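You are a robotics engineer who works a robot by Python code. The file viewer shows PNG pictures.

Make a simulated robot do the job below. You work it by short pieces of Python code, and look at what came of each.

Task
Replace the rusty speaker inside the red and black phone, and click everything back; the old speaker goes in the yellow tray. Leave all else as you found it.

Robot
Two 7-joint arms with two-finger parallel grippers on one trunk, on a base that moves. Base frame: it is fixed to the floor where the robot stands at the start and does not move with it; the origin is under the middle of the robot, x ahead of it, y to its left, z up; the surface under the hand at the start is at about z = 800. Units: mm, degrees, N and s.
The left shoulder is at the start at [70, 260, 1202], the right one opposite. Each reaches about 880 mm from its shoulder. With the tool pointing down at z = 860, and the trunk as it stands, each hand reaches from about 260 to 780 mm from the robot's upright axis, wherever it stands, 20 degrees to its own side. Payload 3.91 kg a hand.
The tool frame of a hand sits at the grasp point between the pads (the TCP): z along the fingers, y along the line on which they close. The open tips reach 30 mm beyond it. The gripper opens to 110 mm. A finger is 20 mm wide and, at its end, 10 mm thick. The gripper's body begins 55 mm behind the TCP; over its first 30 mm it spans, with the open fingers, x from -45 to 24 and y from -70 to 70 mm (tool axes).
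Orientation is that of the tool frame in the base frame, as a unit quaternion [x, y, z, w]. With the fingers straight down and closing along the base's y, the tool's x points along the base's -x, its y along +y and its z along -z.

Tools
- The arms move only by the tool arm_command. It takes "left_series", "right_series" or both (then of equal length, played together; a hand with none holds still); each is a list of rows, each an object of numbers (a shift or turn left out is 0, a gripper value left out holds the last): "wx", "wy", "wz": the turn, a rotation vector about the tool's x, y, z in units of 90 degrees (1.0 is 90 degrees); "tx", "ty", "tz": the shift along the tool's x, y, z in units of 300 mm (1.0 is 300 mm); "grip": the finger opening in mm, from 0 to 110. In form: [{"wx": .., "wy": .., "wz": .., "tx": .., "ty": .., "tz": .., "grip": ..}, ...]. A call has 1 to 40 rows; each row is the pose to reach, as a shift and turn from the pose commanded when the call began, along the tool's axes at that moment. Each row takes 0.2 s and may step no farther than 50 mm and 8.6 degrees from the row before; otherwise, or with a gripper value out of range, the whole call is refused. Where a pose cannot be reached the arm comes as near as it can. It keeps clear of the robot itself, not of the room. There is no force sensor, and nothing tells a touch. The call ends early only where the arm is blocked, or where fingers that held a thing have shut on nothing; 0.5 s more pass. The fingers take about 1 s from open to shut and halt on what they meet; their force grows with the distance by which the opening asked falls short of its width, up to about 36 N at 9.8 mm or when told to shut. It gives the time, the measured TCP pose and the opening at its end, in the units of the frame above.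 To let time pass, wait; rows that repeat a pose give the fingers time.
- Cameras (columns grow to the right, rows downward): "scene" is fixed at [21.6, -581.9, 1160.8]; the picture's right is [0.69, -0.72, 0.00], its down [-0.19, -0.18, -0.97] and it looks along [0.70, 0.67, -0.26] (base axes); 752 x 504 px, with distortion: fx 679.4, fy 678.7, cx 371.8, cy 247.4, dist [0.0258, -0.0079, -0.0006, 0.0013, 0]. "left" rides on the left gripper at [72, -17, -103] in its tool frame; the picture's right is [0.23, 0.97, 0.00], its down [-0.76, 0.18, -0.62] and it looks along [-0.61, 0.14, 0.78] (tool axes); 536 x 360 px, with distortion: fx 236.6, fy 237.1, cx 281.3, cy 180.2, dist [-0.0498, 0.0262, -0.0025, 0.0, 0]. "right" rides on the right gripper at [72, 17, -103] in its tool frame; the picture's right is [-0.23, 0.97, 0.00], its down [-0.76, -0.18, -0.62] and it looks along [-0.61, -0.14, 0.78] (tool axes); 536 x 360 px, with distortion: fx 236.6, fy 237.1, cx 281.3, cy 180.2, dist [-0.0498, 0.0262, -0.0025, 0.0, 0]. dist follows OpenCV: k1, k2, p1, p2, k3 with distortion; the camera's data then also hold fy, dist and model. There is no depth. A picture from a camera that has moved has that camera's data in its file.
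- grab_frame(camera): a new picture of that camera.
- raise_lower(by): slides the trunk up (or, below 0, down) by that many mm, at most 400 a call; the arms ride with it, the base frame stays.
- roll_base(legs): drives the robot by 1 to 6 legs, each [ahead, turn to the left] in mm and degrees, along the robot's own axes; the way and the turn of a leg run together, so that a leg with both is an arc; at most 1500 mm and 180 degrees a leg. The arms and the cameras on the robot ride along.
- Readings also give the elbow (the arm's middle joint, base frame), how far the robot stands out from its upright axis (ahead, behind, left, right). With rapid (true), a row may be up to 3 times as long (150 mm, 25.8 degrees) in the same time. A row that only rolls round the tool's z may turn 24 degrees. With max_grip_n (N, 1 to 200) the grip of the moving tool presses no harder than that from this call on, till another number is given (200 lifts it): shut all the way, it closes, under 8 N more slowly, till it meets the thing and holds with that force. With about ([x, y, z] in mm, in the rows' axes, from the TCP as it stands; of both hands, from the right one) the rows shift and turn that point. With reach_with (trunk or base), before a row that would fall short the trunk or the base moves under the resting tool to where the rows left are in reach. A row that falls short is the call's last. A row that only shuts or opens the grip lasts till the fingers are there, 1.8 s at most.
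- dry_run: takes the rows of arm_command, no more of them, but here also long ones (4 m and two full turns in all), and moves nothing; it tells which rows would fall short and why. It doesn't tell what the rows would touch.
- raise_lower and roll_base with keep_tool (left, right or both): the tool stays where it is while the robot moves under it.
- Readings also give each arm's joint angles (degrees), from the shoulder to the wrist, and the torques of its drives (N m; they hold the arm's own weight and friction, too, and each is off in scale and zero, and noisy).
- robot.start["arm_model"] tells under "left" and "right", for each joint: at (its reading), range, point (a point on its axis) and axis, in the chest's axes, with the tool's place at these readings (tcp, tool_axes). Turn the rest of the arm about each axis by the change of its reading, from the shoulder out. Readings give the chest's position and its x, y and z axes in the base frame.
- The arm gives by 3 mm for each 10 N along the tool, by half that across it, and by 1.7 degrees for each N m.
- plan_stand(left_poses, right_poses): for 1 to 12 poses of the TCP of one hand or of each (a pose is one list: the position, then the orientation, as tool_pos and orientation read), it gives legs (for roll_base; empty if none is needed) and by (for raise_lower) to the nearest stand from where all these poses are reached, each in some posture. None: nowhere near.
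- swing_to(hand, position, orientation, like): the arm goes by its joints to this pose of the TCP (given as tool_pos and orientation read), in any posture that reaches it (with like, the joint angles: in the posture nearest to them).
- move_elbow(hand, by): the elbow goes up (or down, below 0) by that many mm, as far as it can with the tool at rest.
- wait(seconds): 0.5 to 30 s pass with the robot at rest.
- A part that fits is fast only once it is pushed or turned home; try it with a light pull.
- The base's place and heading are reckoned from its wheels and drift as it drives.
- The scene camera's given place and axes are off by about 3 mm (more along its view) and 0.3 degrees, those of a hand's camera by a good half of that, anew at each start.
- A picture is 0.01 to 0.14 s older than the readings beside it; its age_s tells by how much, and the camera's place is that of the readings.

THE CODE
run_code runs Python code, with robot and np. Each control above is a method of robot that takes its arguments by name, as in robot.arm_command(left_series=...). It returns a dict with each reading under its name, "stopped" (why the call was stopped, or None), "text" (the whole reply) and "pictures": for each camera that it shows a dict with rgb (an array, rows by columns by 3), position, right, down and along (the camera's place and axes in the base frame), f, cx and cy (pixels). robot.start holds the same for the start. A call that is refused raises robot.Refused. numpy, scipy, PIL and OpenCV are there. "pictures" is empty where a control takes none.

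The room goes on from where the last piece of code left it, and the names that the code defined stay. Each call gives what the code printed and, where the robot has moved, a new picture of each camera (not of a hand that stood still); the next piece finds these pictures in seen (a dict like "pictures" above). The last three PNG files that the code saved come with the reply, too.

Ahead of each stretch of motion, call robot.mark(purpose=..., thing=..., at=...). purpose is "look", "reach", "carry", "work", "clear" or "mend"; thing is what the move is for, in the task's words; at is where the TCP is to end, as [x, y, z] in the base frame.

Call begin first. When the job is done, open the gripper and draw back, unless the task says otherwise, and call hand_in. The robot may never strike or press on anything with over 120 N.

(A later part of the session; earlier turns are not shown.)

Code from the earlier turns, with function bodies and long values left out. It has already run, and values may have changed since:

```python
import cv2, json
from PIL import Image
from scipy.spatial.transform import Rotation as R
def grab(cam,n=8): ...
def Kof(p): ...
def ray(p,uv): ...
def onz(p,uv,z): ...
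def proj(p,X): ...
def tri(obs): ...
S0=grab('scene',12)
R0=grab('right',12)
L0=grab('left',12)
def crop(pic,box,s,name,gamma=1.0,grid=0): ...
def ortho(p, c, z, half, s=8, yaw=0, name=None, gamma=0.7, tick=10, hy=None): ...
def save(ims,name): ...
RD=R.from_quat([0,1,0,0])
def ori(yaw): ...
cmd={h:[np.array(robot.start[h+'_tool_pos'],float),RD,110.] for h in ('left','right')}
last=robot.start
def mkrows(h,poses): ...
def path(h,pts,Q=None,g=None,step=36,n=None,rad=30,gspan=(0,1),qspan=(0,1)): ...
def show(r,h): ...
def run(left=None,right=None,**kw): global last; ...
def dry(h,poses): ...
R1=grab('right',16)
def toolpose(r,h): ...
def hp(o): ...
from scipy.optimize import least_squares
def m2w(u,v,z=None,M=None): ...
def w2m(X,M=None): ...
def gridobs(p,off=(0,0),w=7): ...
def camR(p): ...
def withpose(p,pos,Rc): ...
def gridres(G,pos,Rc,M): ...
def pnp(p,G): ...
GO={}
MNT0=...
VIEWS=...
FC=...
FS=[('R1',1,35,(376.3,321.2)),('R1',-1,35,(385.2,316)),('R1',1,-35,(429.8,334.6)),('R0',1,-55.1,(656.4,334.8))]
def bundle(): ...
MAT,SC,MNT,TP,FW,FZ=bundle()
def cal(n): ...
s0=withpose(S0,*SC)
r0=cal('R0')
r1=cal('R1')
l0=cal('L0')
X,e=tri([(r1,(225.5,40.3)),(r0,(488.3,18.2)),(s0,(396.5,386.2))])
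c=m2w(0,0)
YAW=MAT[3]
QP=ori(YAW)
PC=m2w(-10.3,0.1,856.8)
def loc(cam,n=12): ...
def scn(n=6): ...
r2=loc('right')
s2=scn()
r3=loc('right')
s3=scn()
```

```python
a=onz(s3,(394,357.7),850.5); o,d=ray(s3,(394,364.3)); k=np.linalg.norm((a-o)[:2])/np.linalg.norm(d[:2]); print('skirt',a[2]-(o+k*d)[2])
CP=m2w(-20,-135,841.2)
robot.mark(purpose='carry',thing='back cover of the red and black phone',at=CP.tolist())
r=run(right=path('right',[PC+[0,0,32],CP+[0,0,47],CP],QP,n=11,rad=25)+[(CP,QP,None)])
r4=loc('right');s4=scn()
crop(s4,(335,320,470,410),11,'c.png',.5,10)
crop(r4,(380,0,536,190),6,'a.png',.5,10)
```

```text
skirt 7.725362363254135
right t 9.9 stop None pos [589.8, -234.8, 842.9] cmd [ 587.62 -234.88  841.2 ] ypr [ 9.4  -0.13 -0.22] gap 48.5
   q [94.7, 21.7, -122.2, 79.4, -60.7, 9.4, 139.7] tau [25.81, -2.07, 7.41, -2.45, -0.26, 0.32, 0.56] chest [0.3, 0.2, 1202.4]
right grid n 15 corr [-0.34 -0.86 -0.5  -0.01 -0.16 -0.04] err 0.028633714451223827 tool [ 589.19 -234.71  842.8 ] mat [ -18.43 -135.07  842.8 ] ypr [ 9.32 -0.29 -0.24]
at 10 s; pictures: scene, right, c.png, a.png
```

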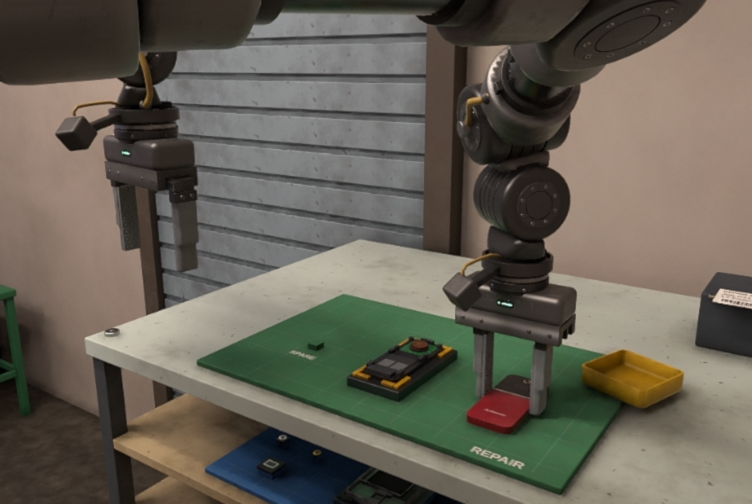

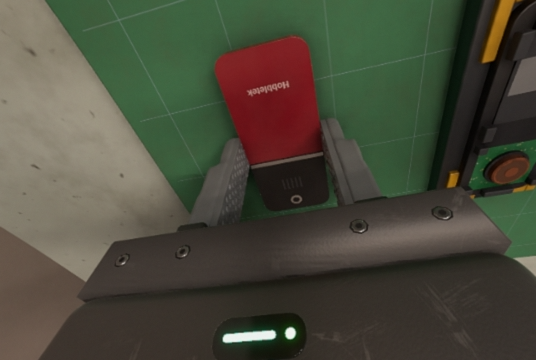

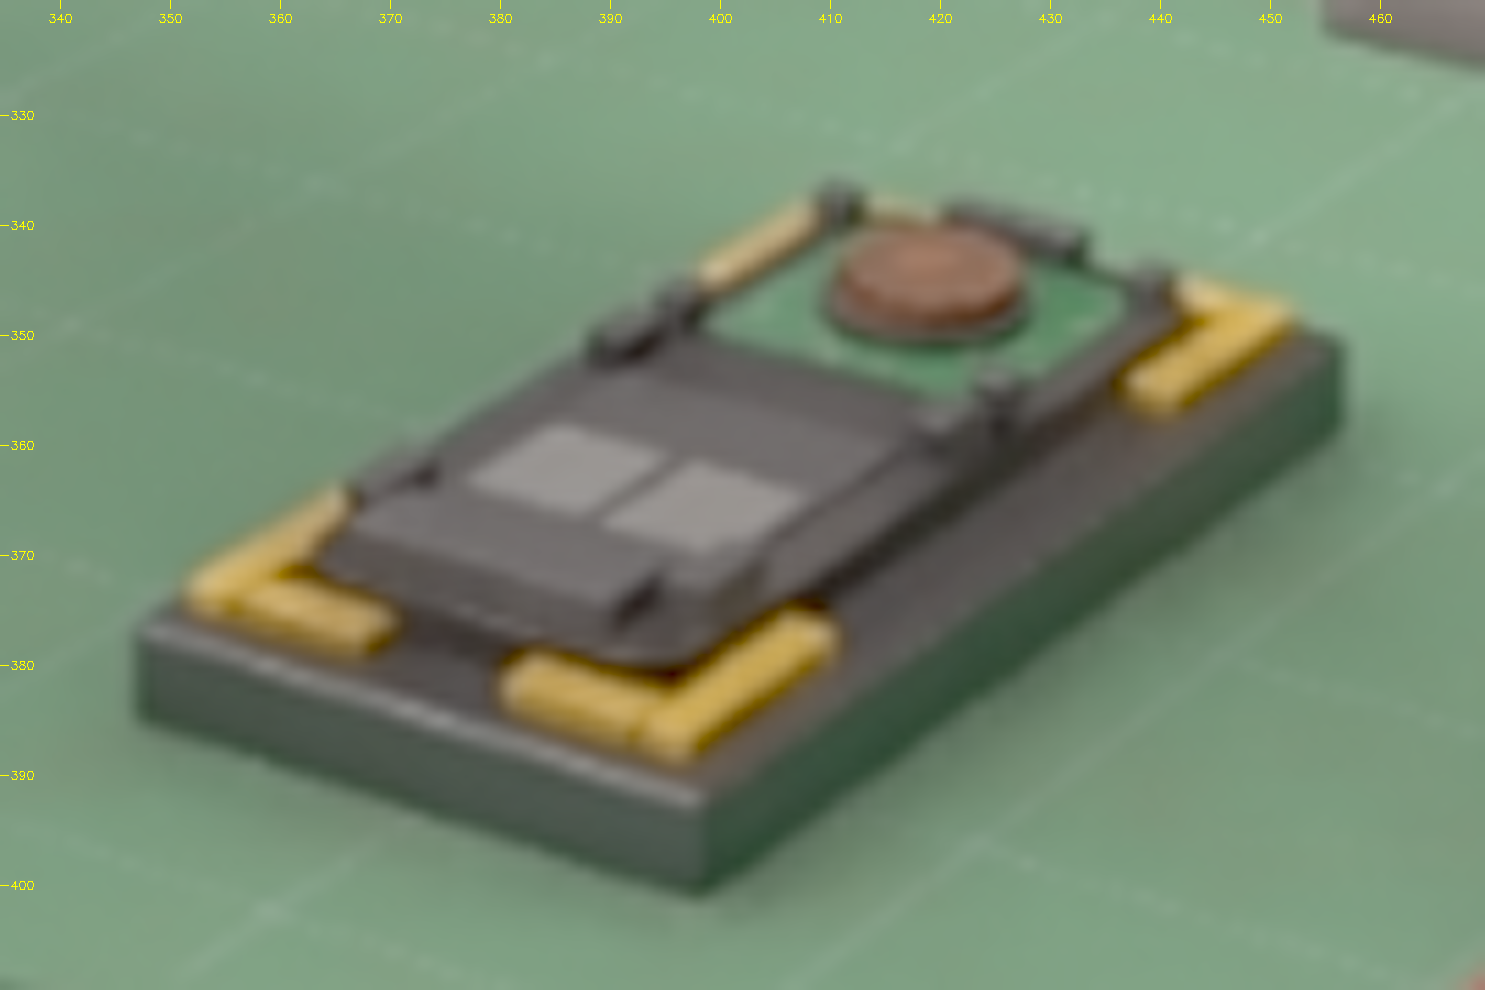

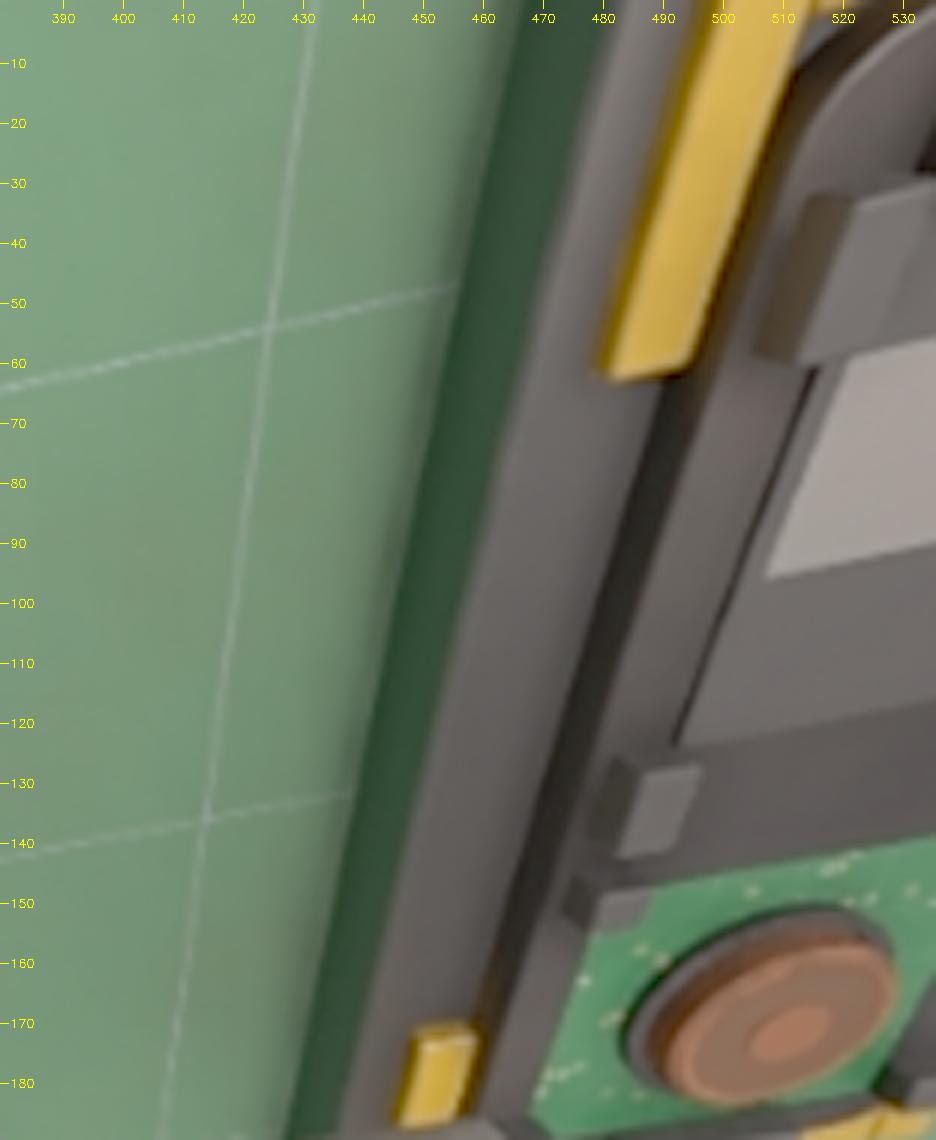

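```python
COVER_MAT=r4['tool']
X,e=tri([(s4,(419.2,344)),(r4,(510.8,171.2))]);print('old',X,w2m(X),e)
for z in (824,826,828): print(z,[onz(s4,q,z)[:2] for q in ((580,364.5),(622.5,348.5),(684,371),(642,391.5))], onz(r0,(309,185),z),onz(r0,(364,183),z))
def P7(p,Q): return [float(a) for a in p]+[float(a) for a in Q.as_quat()]
SOCK=m2w(21,0,857); NEW=np.array([402.4,279.5,832]); TR=np.array([722,-303,842.])
for y1,y2 in ((9,9),(-30,-81),(0,-30)):
    print(robot.plan_stand(left_poses=[P7(NEW,ori(y1)),P7(SOCK,ori(y2))],right_poses=[P7(SOCK,QP),P7(TR,ori(0)),P7(CP,QP)])['text'])
print(robot.plan_stand(right_poses=[P7(SOCK,QP),P7(NEW,ori(40))])['text'])
AM=robot.start['arm_model']
def fk(h,q):
    m=AM[h];Rm=R.identity();t=np.zeros(3);pts=[]
    for i in range(7):
        Ri=R.from_rotvec(np.array(m['axis'][i])*np.radians(q[i]-m['at'][i]));p=np.array(m['point'][i])
        pts.append(t+Rm.apply(p)); t=t+Rm.apply(p-Ri.apply(p));Rm=Rm*Ri
    return t+Rm.apply(m['tcp']),Rm*R.from_matrix(np.array(m['tool_axes']).T),pts
def ik(h,p,Q,q0,base=(0,0,0),zc=1202.3,margin=2):
    B=R.from_euler('z',base[2],degrees=True); pc=B.inv().apply(np.array(p)-[base[0],base[1],zc]);Qc=B.inv()*Q
    rg=np.array(AM[h]['range']);lo=rg[:,0]+margin;hi=rg[:,1]-margin
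    def f(q):
        a,b,_=fk(h,q);return np.r_[a-pc,(b*Qc.inv()).as_rotvec(degrees=True)*10,(q-q0)*.003]
    s=least_squares(f,np.clip(q0,lo+.1,hi-.1),bounds=(lo,hi),max_nfev=60);return s.x,round(float(np.linalg.norm(s.fun[:6])),1)
ql=np.array(last['left_joint angles']);qr=np.array(last['right_joint angles'])
for b in ((0,0,0),(40,0,0),(60,0,0),(80,0,0),(0,0,-8),(0,0,-12),(40,-2,-5),(50,-2,-4)):
    print(b,'Lsock',*ik('left',SOCK,QP,ql,b),'Rtray',*ik('right',TR,ori(0),qr,b),'Rcover',ik('right',CP,QP,qr,b)[1])
for y in (9,30,50,70): print(y,*ik('left',NEW,ori(y),ql))
ortho(l0,(400,0),0,300,1.2,tick=50,hy=500,name='a.png',gamma=.6)
ortho(r0,(400,0),0,300,1.2,tick=50,hy=500,name='b.png',gamma=.6)
```

```text
old [608.74 -95.09 830.32] [ 22.81  -0.27 830.32] [0.55, 0.55]
824 [array([ 700.48, -256.5 ]), array([ 776.61, -271.72]), array([ 764.11, -347.26]), array([ 684.31, -334.16])] [ 681.47 -339.43  824.  ] [ 696.37 -260.14  824.  ]
826 [array([ 696.43, -258.43]), array([ 772.11, -273.57]), array([ 759.67, -348.66]), array([ 680.36, -335.64])] [ 679.78 -339.36  826.  ] [ 694.57 -260.66  826.  ]
828 [array([ 692.37, -260.37]), array([ 767.6 , -275.42]), array([ 755.24, -350.05]), array([ 676.41, -337.11])] [ 678.09 -339.28  828.  ] [ 692.77 -261.18  828.  ]
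legs: [[0.0, -45.0], [106.1, 0.0], [0.0, 45.0]]
by: -100.0
legs: [[0.0, -45.0], [106.1, 0.0], [0.0, 45.0]]
by: -100.0
legs: [[0.0, -45.0], [106.1, 0.0], [0.0, 45.0]]
by: -100.0
legs: [[0.0, 30.0]]
by: 0.0
(0, 0, 0) Lsock [  99.87  -21.   -140.96   57.7   -41.65   33.65 -170.  ] 46.4 Rtray [  85.86    4.39 -145.     21.68  -55.95   47.05  125.  ] 17.5 Rcover 0.0
(40, 0, 0) Lsock [  99.44  -21.   -134.81   61.67  -47.59   28.56 -170.  ] 26.4 Rtray [  91.21   12.16 -136.35   41.99  -56.07   33.33  129.76] 0.0 Rcover 0.0
(60, 0, 0) Lsock [  98.84  -21.   -131.57   63.34  -50.79   25.9  -170.  ] 16.7 Rtray [  92.47   17.12 -129.93   51.85  -58.69   25.    130.99] 0.0 Rcover 0.0
(80, 0, 0) Lsock [  97.95  -21.   -128.15   64.83  -54.18   23.07 -170.  ] 7.1 Rtray [  93.41   21.13 -126.72   60.56  -59.58   19.48  133.72] 0.0 Rcover 0.0
(0, 0, -8) Lsock [  97.73  -17.54 -143.55   53.17  -43.79   36.51 -170.  ] 0.0 Rtray [  86.39   -4.04 -145.     21.98  -55.03   46.17  126.24] 50.8 Rcover 0.0
(0, 0, -12) Lsock [  98.61  -10.41 -138.79   60.22  -47.04   30.41 -170.  ] 0.0 Rtray [  86.64   -8.09 -145.     22.13  -54.54   45.79  126.71] 67.7 Rcover 0.0
(40, -2, -5) Lsock [  98.39  -18.11 -135.52   60.19  -49.18   29.15 -170.  ] 0.0 Rtray [  85.91   -1.   -145.     22.34  -56.6    46.68  125.27] 2.2 Rcover 0.0
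(50, -2, -4) Lsock [  98.32  -18.75 -133.82   61.25  -50.4    27.77 -170.  ] 0.0 Rtray [  89.82    5.27 -138.33   36.17  -56.3    36.98  128.54] 0.0 Rcover 0.0
9 [ 106.98   25.21 -145.    128.47  -43.47  -14.2  -170.  ] 35.3
30 [  82.98   43.87 -104.75  123.16  -76.13  -14.87 -161.86] 0.0
50 [  85.05   43.42 -107.96  123.26  -73.83  -14.57 -141.68] 0.0
70 [  82.46   43.96 -103.94  123.13  -76.7   -14.94 -121.91] 0.0
at 10 s; pictures: scene, a.png, b.png
```

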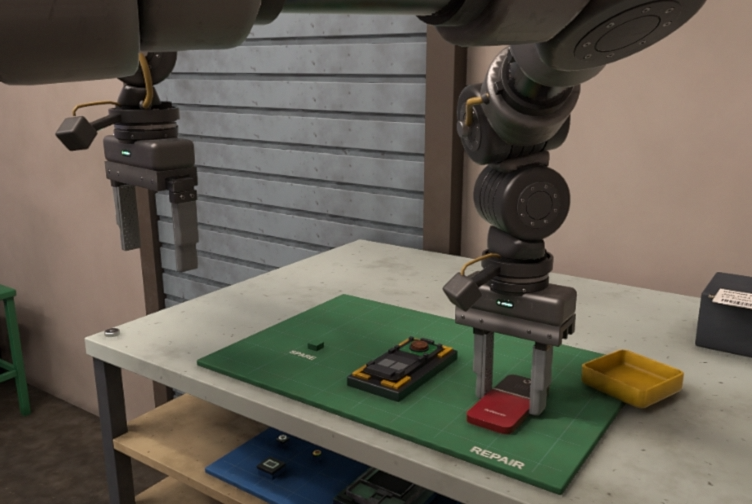

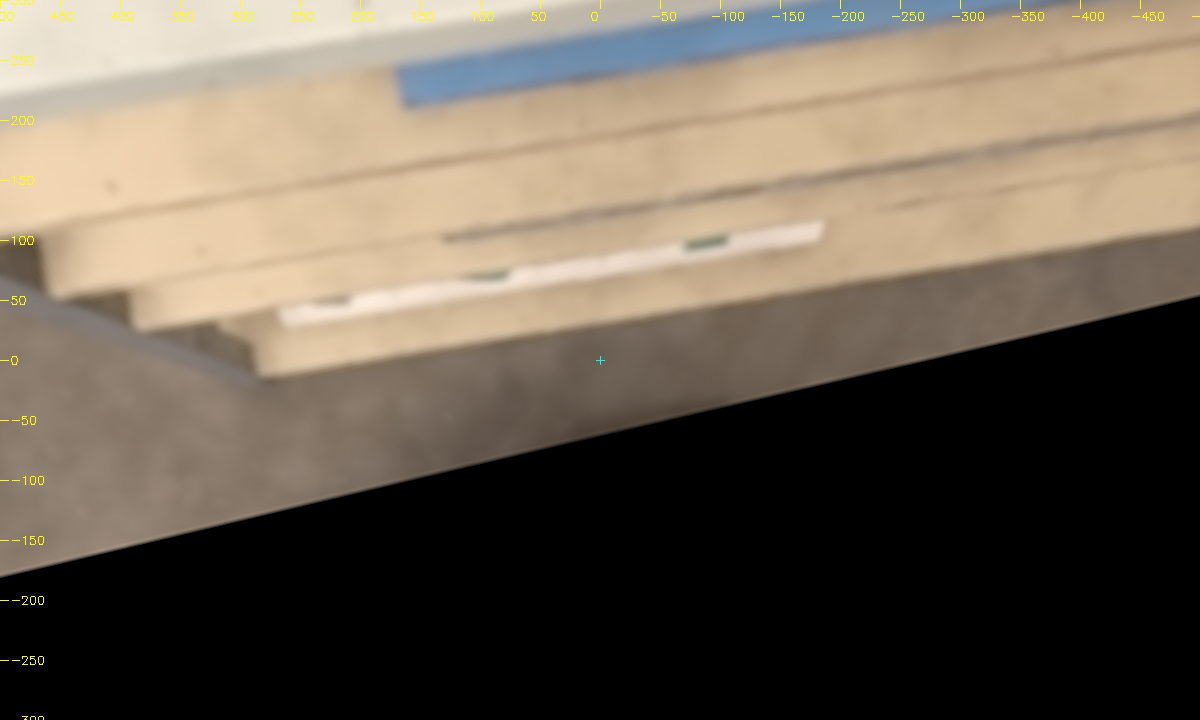

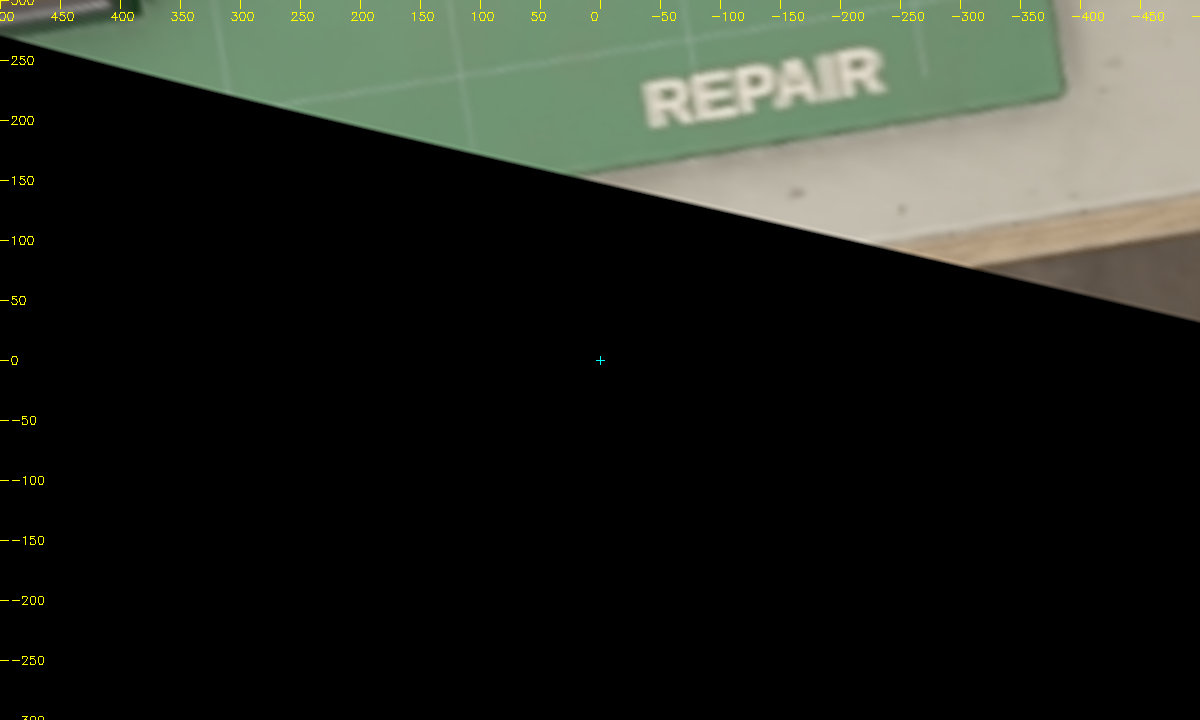

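```python
robot.mark(purpose='clear',thing='back cover of the red and black phone',at=CP.tolist())
r=run(right=[(CP,QP,62)])
r5=loc('right')
A=m2w(21.5,0.3,876)
robot.mark(purpose='reach',thing='rusty speaker',at=A.tolist())
r=run(right=path('right',[CP+[0,0,52],A+[0,0,20],A],QP,27,n=10,rad=30,gspan=(.35,1)))
r6=loc('right',16);s6=scn()
crop(r6,(220,60,350,200),8,'a.png',.55,10)
c=m2w(22.5,0)
save([ortho(p,c,830.3,28,9,yaw=YAW,tick=5,gamma=.55) for p in (s4,r4,r6)],'b.png')
crop(s6,(375,300,470,380),12,'c.png',.55,10)
```

```text
right t 10.6 stop None pos [590.1, -234.9, 842.7] cmd [ 587.62 -234.88  841.2 ] ypr [ 9.29 -0.12 -0.1 ] gap 61.5
   q [94.6, 21.6, -122.2, 79.3, -60.7, 9.5, 139.6] tau [24.92, -2.68, 7.24, -1.5, -0.24, 0.21, 0.55] chest [0.4, 0.1, 1202.5]
right grid n 14 corr [-0.15 -0.84 -0.15  0.01 -0.11 -0.03] err 0.028290999436899025 tool [ 589.54 -234.83  842.74] mat [ -18.1  -135.25  842.74] ypr [ 9.32 -0.21 -0.2 ]
right t 13.1 stop None pos [610.1, -95.7, 876.8] cmd [607.36 -94.74 876.  ] ypr [ 9.29 -0.02 -0.23] gap 26.6
   q [95.9, 3.1, -119.3, 66.5, -65.4, 16.5, 146.2] tau [26.38, -1.59, 6.58, -2.46, -0.15, 0.23, 0.47] chest [-0.0, -0.3, 1200.6]
right grid n 62 corr [ 0.03  0.15 -0.72 -0.1   0.01 -0.03] err 0.09204641247822355 tool [608.67 -95.26 876.4 ] mat [ 22.71  -0.42 876.4 ] ypr [ 9.28 -0.08 -0.19]
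at 13 s; pictures: scene, right, a.png, b.png, c.png
```

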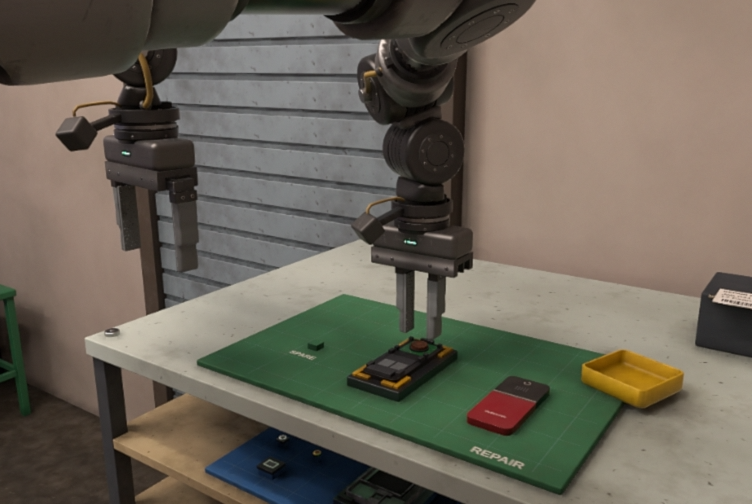

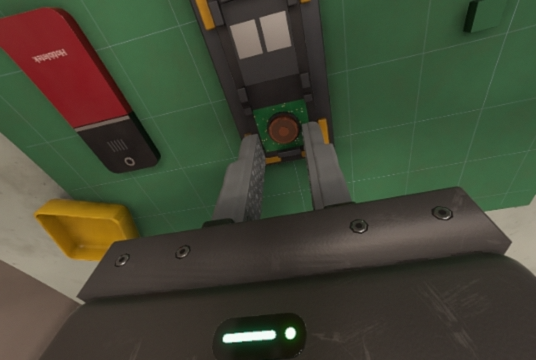

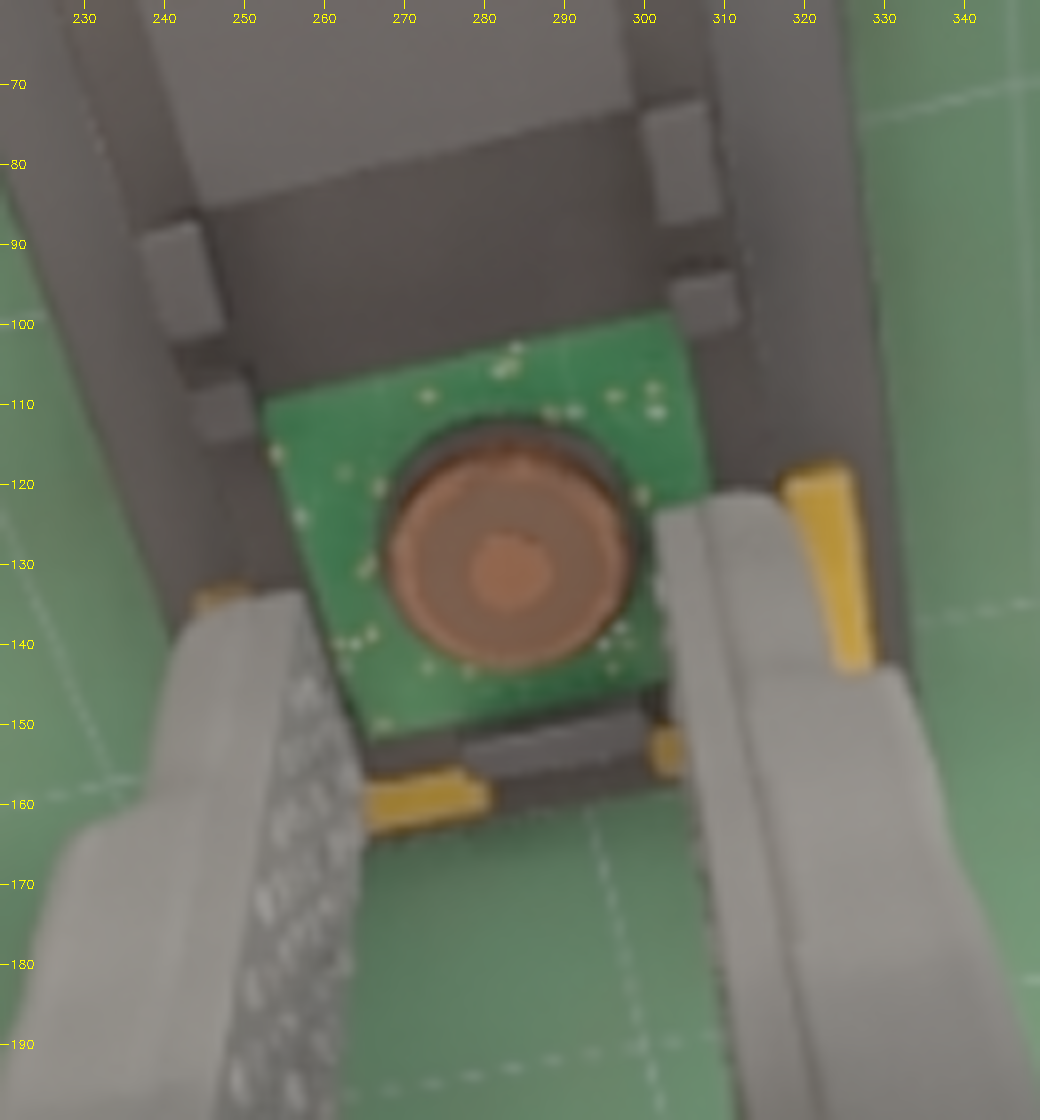

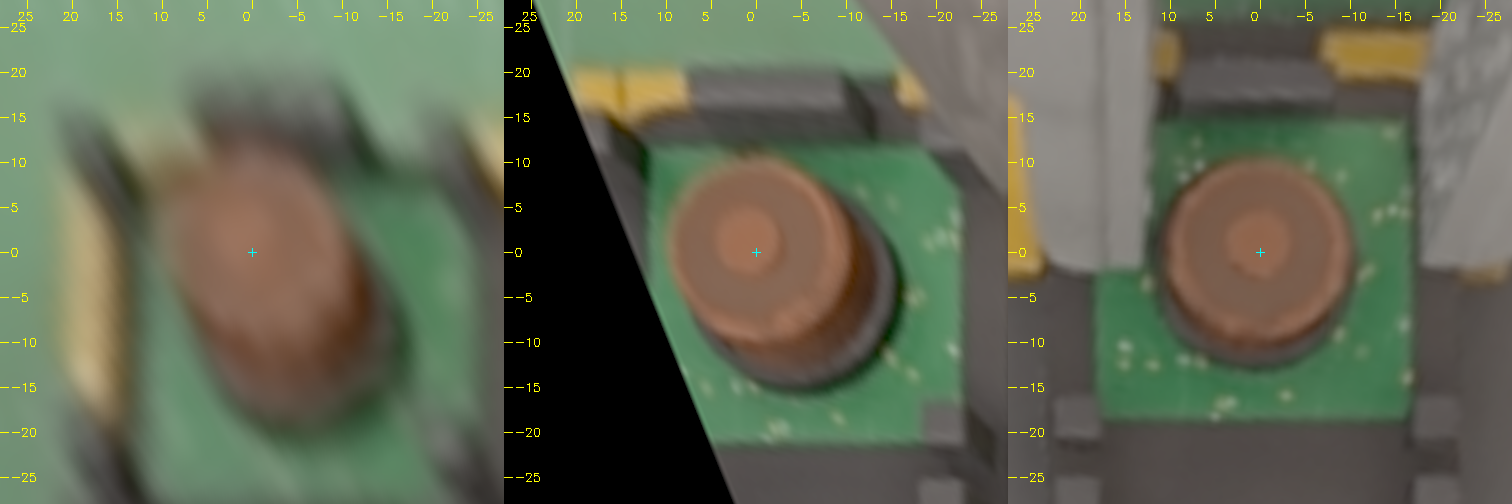

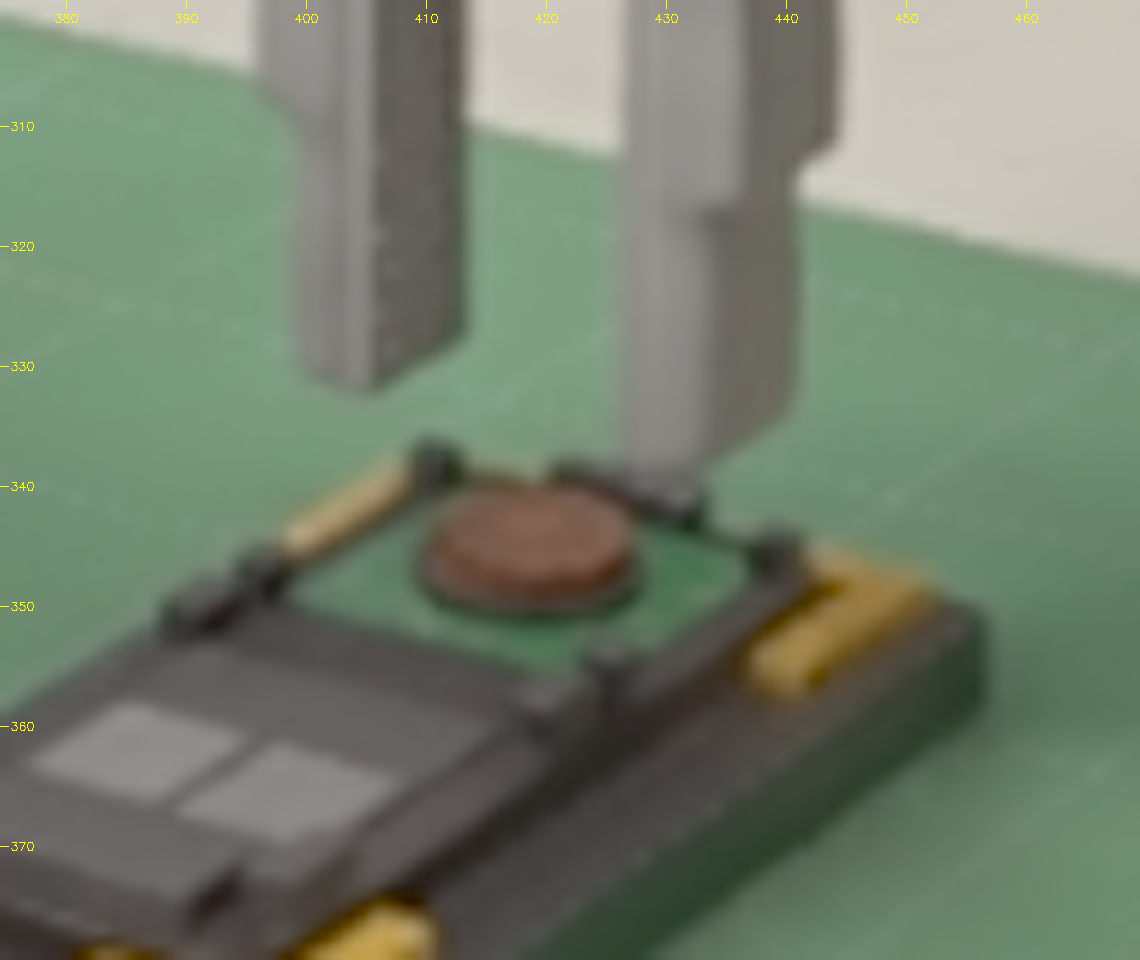

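```python
t,Q=r6['tool']
for ob in ([(s6,(405.9,332.6)),(r6,(301.2,123.3))],[(s6,(426,338.2)),(r6,(257.3,133.2))]):
    X,e=tri(ob);print(w2m(X),Q.inv().apply(X-t),e)
for nm,ob in (('pcb dot',[(r4,(504.8,148)),(r6,(273,109))]),('pcb dot2',[(r4,(476.8,163)),(r6,(257,124))]),('post',[(r4,(480.5,147.5)),(r6,(242.6,107.3))])):
    X,e=tri(ob);print(nm,w2m(X),e)
def over(p,box,s,polys,name=None,gamma=.55):
    c=crop(p,box,s,None,gamma,10)
    for X,col in polys:
        q=(proj(p,X)-box[:2]+.5)*s-.5
        cv2.polylines(c,[np.round(q*16).astype(np.int32)],True,col,1,cv2.LINE_AA,4)
    if name: Image.fromarray(c).save(name)
    return c
def circ(c,r): a=np.linspace(0,2*np.pi,60); return np.array(c)+np.c_[r*np.cos(a),r*np.sin(a),0*a]
def tips(tp,gap,z=30):
    t,Q=tp; return [(t+Q.apply([[10,s*gap/2,z],[-10,s*gap/2,z],[-10,s*(gap/2+10),z],[10,s*(gap/2+10),z]]),(0,255,255)) for s in (1,-1)]
pl=tips(r6['tool'],26.6)+[(circ(m2w(23.1,.15,829.7),10.1),(0,0,255)),(circ(m2w(23.1,.15,826.8),11.9),(255,255,0))]
save([over(s6,(390,315,450,365),16,pl)],'a.png')
save([over(r6,(240,100,320,170),10,pl),over(r4,(466,135,536,205),10,pl[2:])],'b.png')
```

```text
[ 14.09  13.23 844.32] [ 8.6  13.79 32.02] [0.37, 0.37]
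[ 14.51 -14.78 843.76] [  8.29 -14.21  32.68] [0.02, 0.02]
pcb dot [  8.76  -3.67 824.47] [0.01, 0.01]
pcb dot2 [ 16.68 -17.27 824.72] [0.03, 0.03]
post [  1.29 -22.13 829.25] [0.04, 0.04]
at 13 s; pictures: a.png, b.png
```

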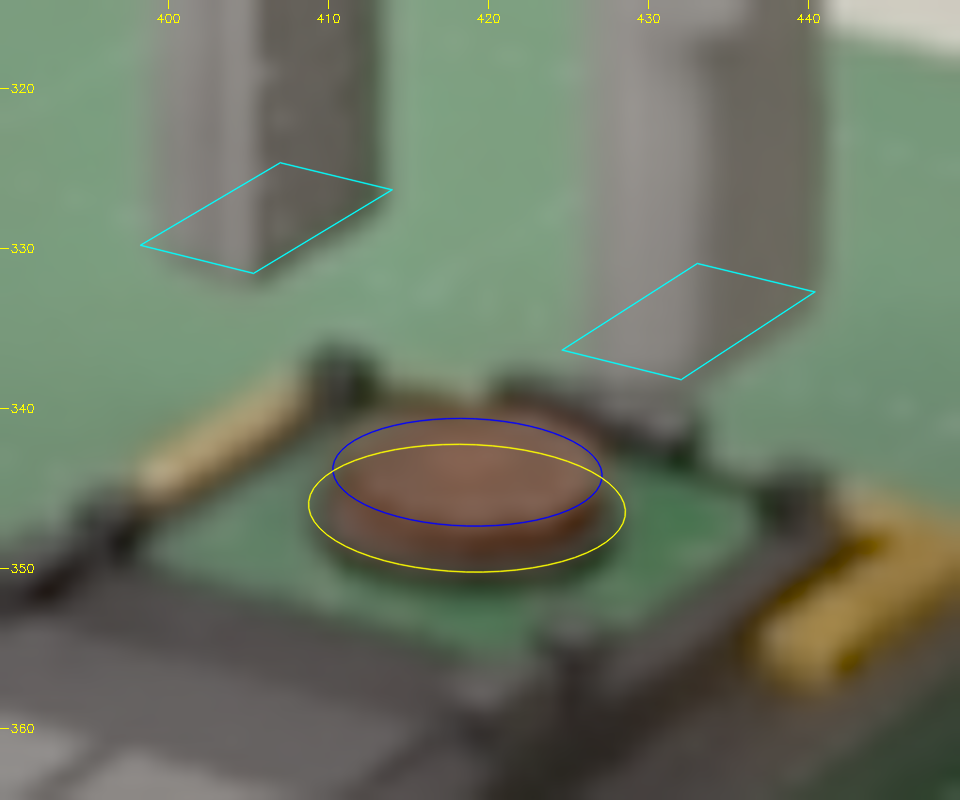

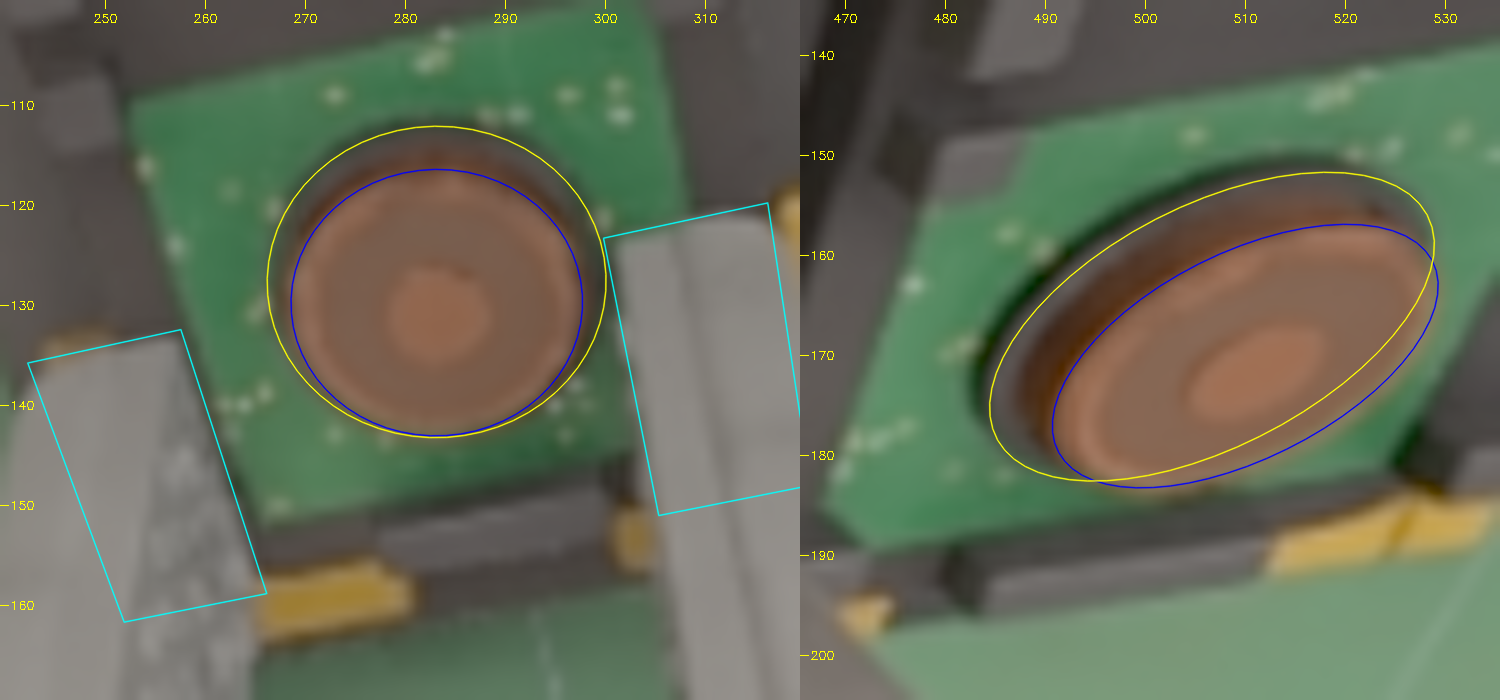

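```python
def dm(du,dv,dz): return m2w(du,dv,dz)-m2w(0,0,0)
B=cmd['right'][0]+dm(.4,.3,-18.8)
robot.mark(purpose='reach',thing='rusty speaker',at=B.tolist())
r=run(right=path('right',[B],n=5))
r7=loc('right');s7=scn()
pl=tips(r7['tool'],26.6,31.2)+[(circ(m2w(23.1,.15,829.7),10.1),(0,0,255))]
save([over(s7,(390,315,450,365),14,pl),over(r7,(240,110,320,180),10,pl)],'a.png')
```

```text
right t 14.5 stop None pos [609.3, -94.2, 856.7] cmd [607.7  -94.38 857.2 ] ypr [ 9.29 -0.02 -0.23] gap 26.6
   q [93.9, 2.5, -119.7, 64.9, -64.5, 15.5, 145.6] tau [25.81, -2.37, 6.93, -1.89, -0.05, 0.12, 0.56] chest [-0.0, -0.2, 1200.8]
right grid n 53 corr [ 0.03 -0.64 -0.34 -0.04 -0.03  0.11] err 0.07228300227820916 tool [608.68 -94.52 858.66] mat [ 22.84   0.31 858.66] ypr [ 9.31 -0.14 -0.2 ]
at 15 s; pictures: scene, right, a.png
```

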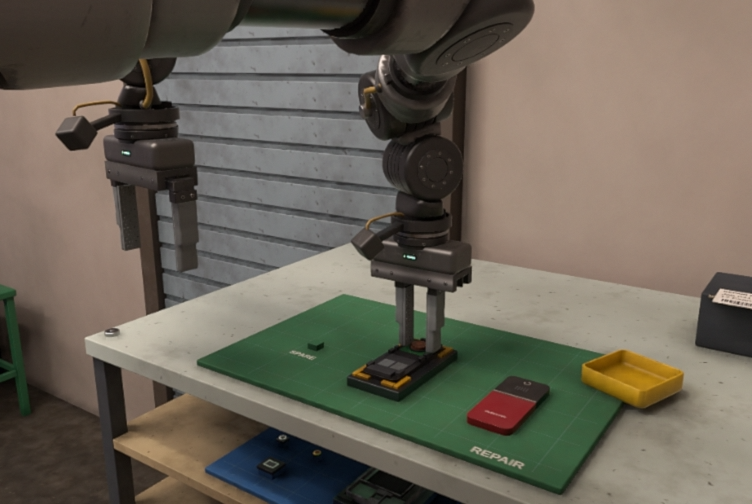

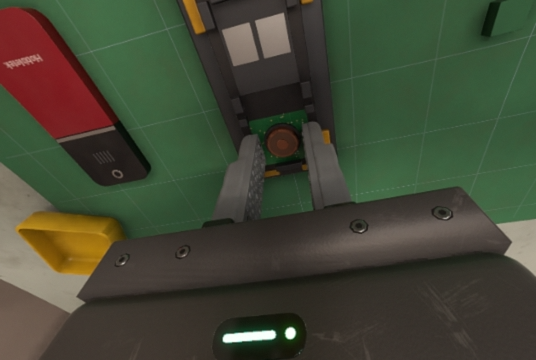

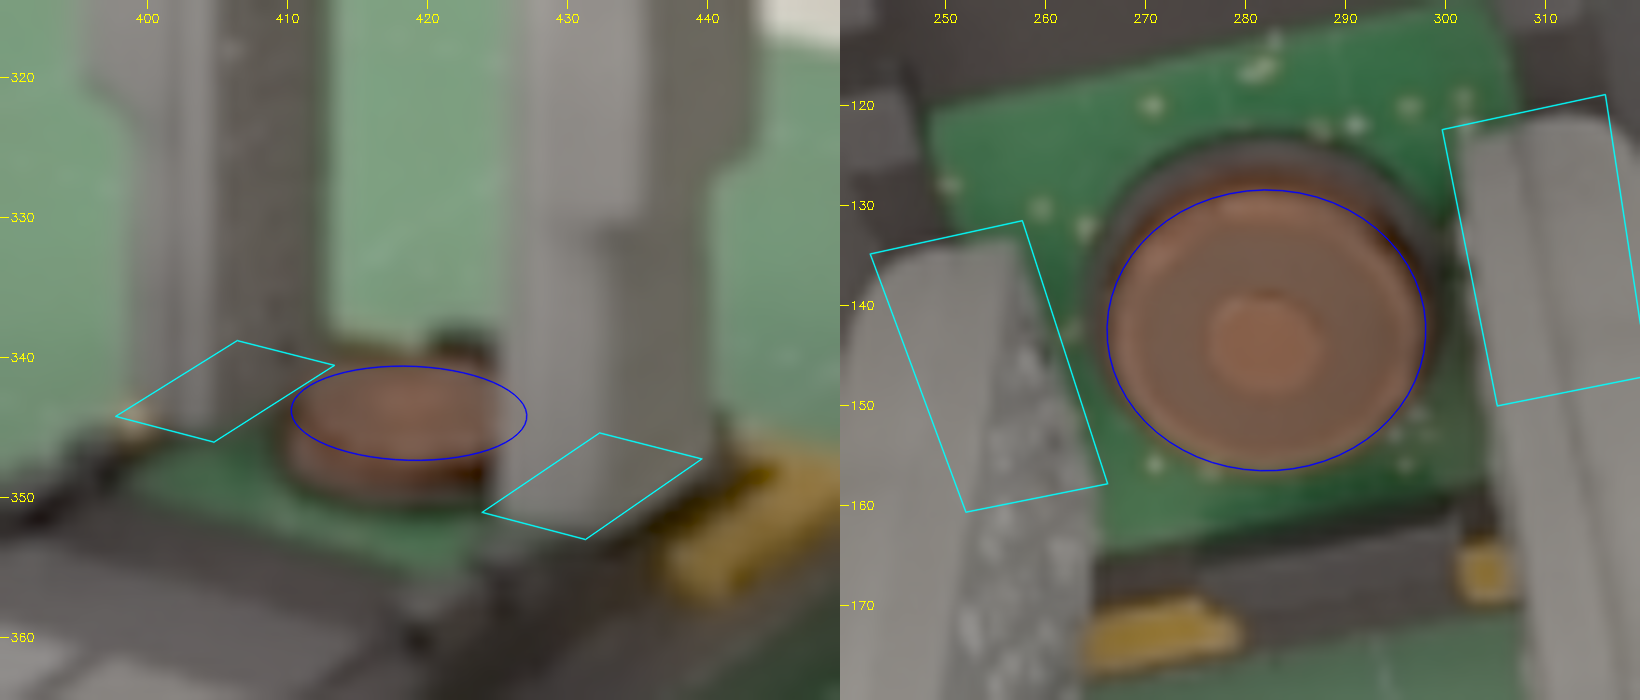

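```python
B=B+dm(0,-.3,-1.2)
robot.mark(purpose='reach',thing='rusty speaker',at=B.tolist())
r=run(right=[(B,QP,None),(B,QP,None),(B,QP,0)],max_grip_n=25)
r8=loc('right')
if 17<r['right_finger_gap']<21.5:
    robot.mark(purpose='work',thing='rusty speaker',at=(B+[0,0,22]).tolist())
    r=run(right=path('right',[B+[0,0,22]],n=7))
r9=loc('right',16);s9=scn()
save([crop(s9,(390,315,450,365),14,None,.55,10),crop(r9,(240,100,320,170),10,None,.55,10)],'a.png')
```

```text
right t 16.0 stop None pos [609.6, -95.3, 855.3] cmd [607.75 -94.68 856.  ] ypr [ 9.29 -0.02 -0.23] gap 22.9
   q [93.7, 2.4, -119.8, 64.6, -64.4, 15.6, 145.4] tau [25.56, -2.46, 6.88, -2.49, 0.02, 0.21, 0.56] chest [-0.2, -0.2, 1200.8]
right grid n 55 corr [ 0.95 -0.72  0.43 -0.05 -0.03 -0.01] err 0.0852407191894754 tool [608.77 -94.49 857.24] mat [ 22.94   0.32 857.24] ypr [ 9.32 -0.07 -0.21]
right grid n 55 corr [ 0.95 -0.72  0.43 -0.05 -0.03 -0.01] err 0.08135360271455765 tool [608.78 -94.49 857.24] mat [ 22.94   0.32 857.24] ypr [ 9.33 -0.07 -0.2 ]
at 16 s; pictures: scene, right, a.png
```

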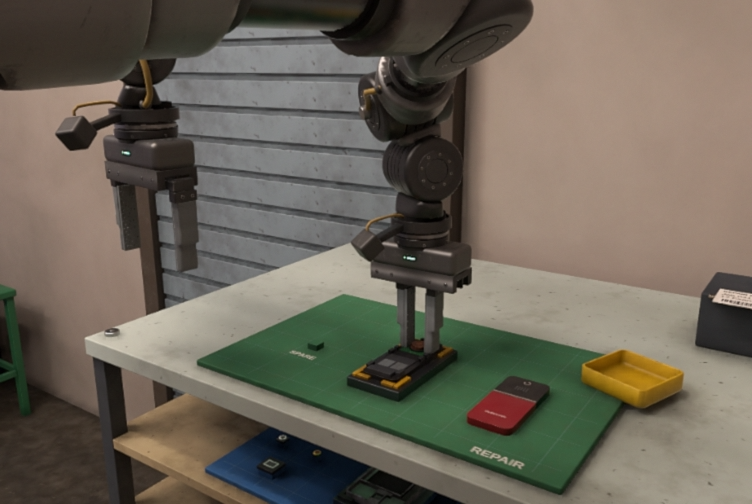

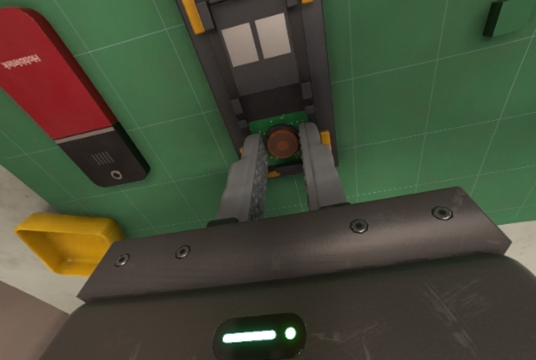

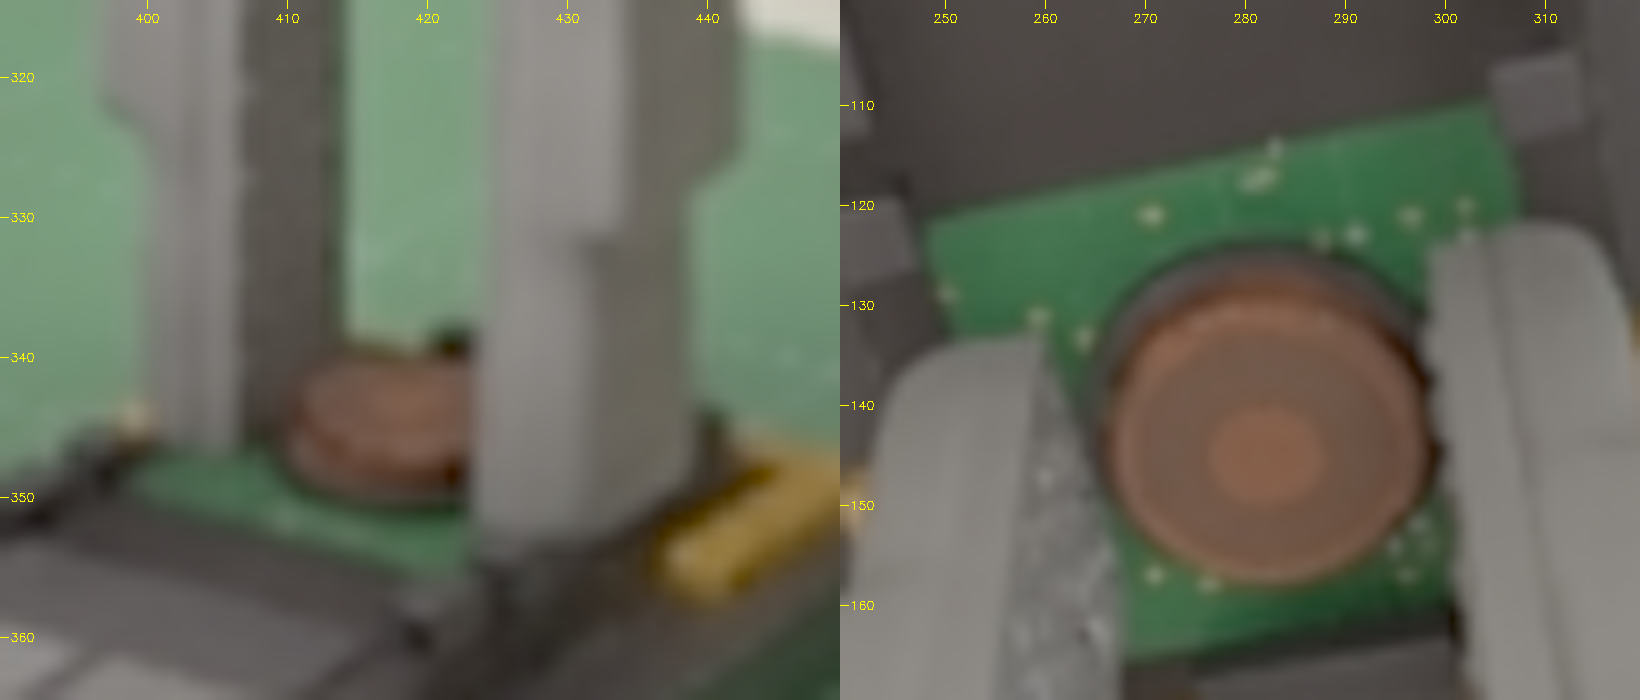

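```python
B=B+dm(0,0,1.3)
robot.mark(purpose='mend',thing='rusty speaker',at=B.tolist())
r=run(right=[(cmd['right'][0],QP,27),(B,QP,None)])
r8=loc('right')
if r8['tool'][0][2]>857.9:
    r=run(right=[(B,QP,0)])
    r8=loc('right');s9=scn()
    save([crop(s9,(390,315,450,365),14,None,.55,10),crop(r8,(240,100,320,170),10,None,.55,10)],'a.png')
```

```text
right t 17.0 stop None pos [609.0, -93.9, 856.3] cmd [607.75 -94.68 857.3 ] ypr [ 9.18  0.11 -0.12] gap 26.8
   q [93.7, 2.4, -119.7, 64.6, -64.5, 15.6, 145.5] tau [25.43, -2.31, 6.66, -2.58, -0.24, 0.27, 0.56] chest [-0.0, -0.2, 1200.8]
right grid n 56 corr [ 1.39 -0.8  -1.29 -0.07 -0.1   0.01] err 0.08631585428904232 tool [608.57 -93.6  857.88] mat [ 22.87   1.24 857.88] ypr [ 9.32 -0.04 -0.21]
at 17 s; pictures: scene, right
```

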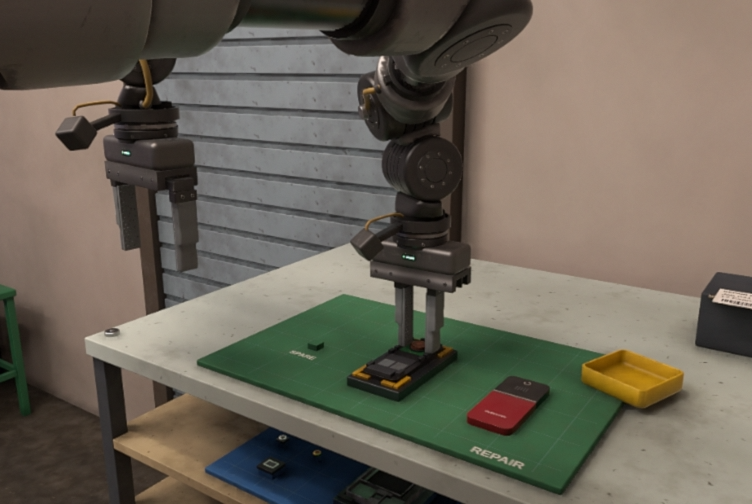

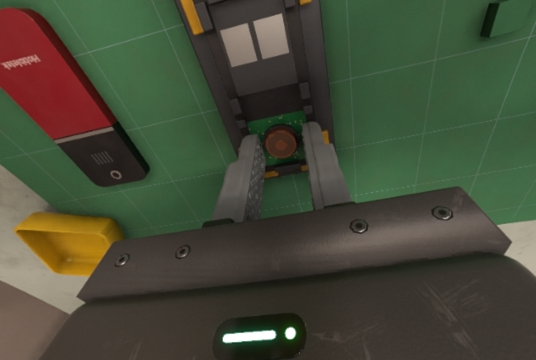

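```python
B=B+dm(0,-1.0,.6)
robot.mark(purpose='reach',thing='rusty speaker',at=B.tolist())
r=run(right=[(B,QP,None),(B,QP,None),(B,QP,0)])
r8=loc('right')
if 17<r['right_finger_gap']<21.5:
    robot.mark(purpose='work',thing='rusty speaker',at=(B+[0,0,25]).tolist())
    r=run(right=path('right',[B+[0,0,25]],n=7))
r9=loc('right',16);s9=scn()
save([crop(s9,(390,315,450,365),14,None,.55,10),crop(r9,(240,100,320,170),10,None,.55,10)],'a.png')
```

```text
right t 18.7 stop None pos [609.4, -94.2, 858.8] cmd [607.91 -95.66 857.9 ] ypr [ 9.29  0.   -0.  ] gap 18.6
   q [93.8, 2.7, -119.6, 64.8, -64.5, 15.6, 145.3] tau [25.84, -2.62, 6.48, -2.3, -0.27, 0.25, 0.49] chest [-0.1, -0.1, 1200.8]
right grid n 52 corr [ 0.56 -0.49 -0.82  0.04  0.03  0.02] err 0.07308131477881717 tool [608.69 -95.06 858.78] mat [ 22.77  -0.22 858.78] ypr [ 9.35 -0.07 -0.11]
right t 20.6 stop None pos [608.4, -95.8, 883.5] cmd [607.91 -95.66 882.9 ] ypr [ 9.18  0.   -0.  ] gap 18.6
   q [96.2, 3.4, -118.1, 66.7, -66.6, 16.3, 145.8] tau [26.52, -3.06, 7.49, -2.24, -0.24, 0.23, 0.6] chest [-0.0, -0.2, 1200.8]
right grid n 67 corr [ 0.41 -0.61 -0.76  0.    0.06  0.04] err 0.07817510929481579 tool [608.61 -95.57 883.26] mat [ 22.61  -0.71 883.26] ypr [ 9.32 -0.   -0.13]
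at 21 s; pictures: scene, right, a.png
```

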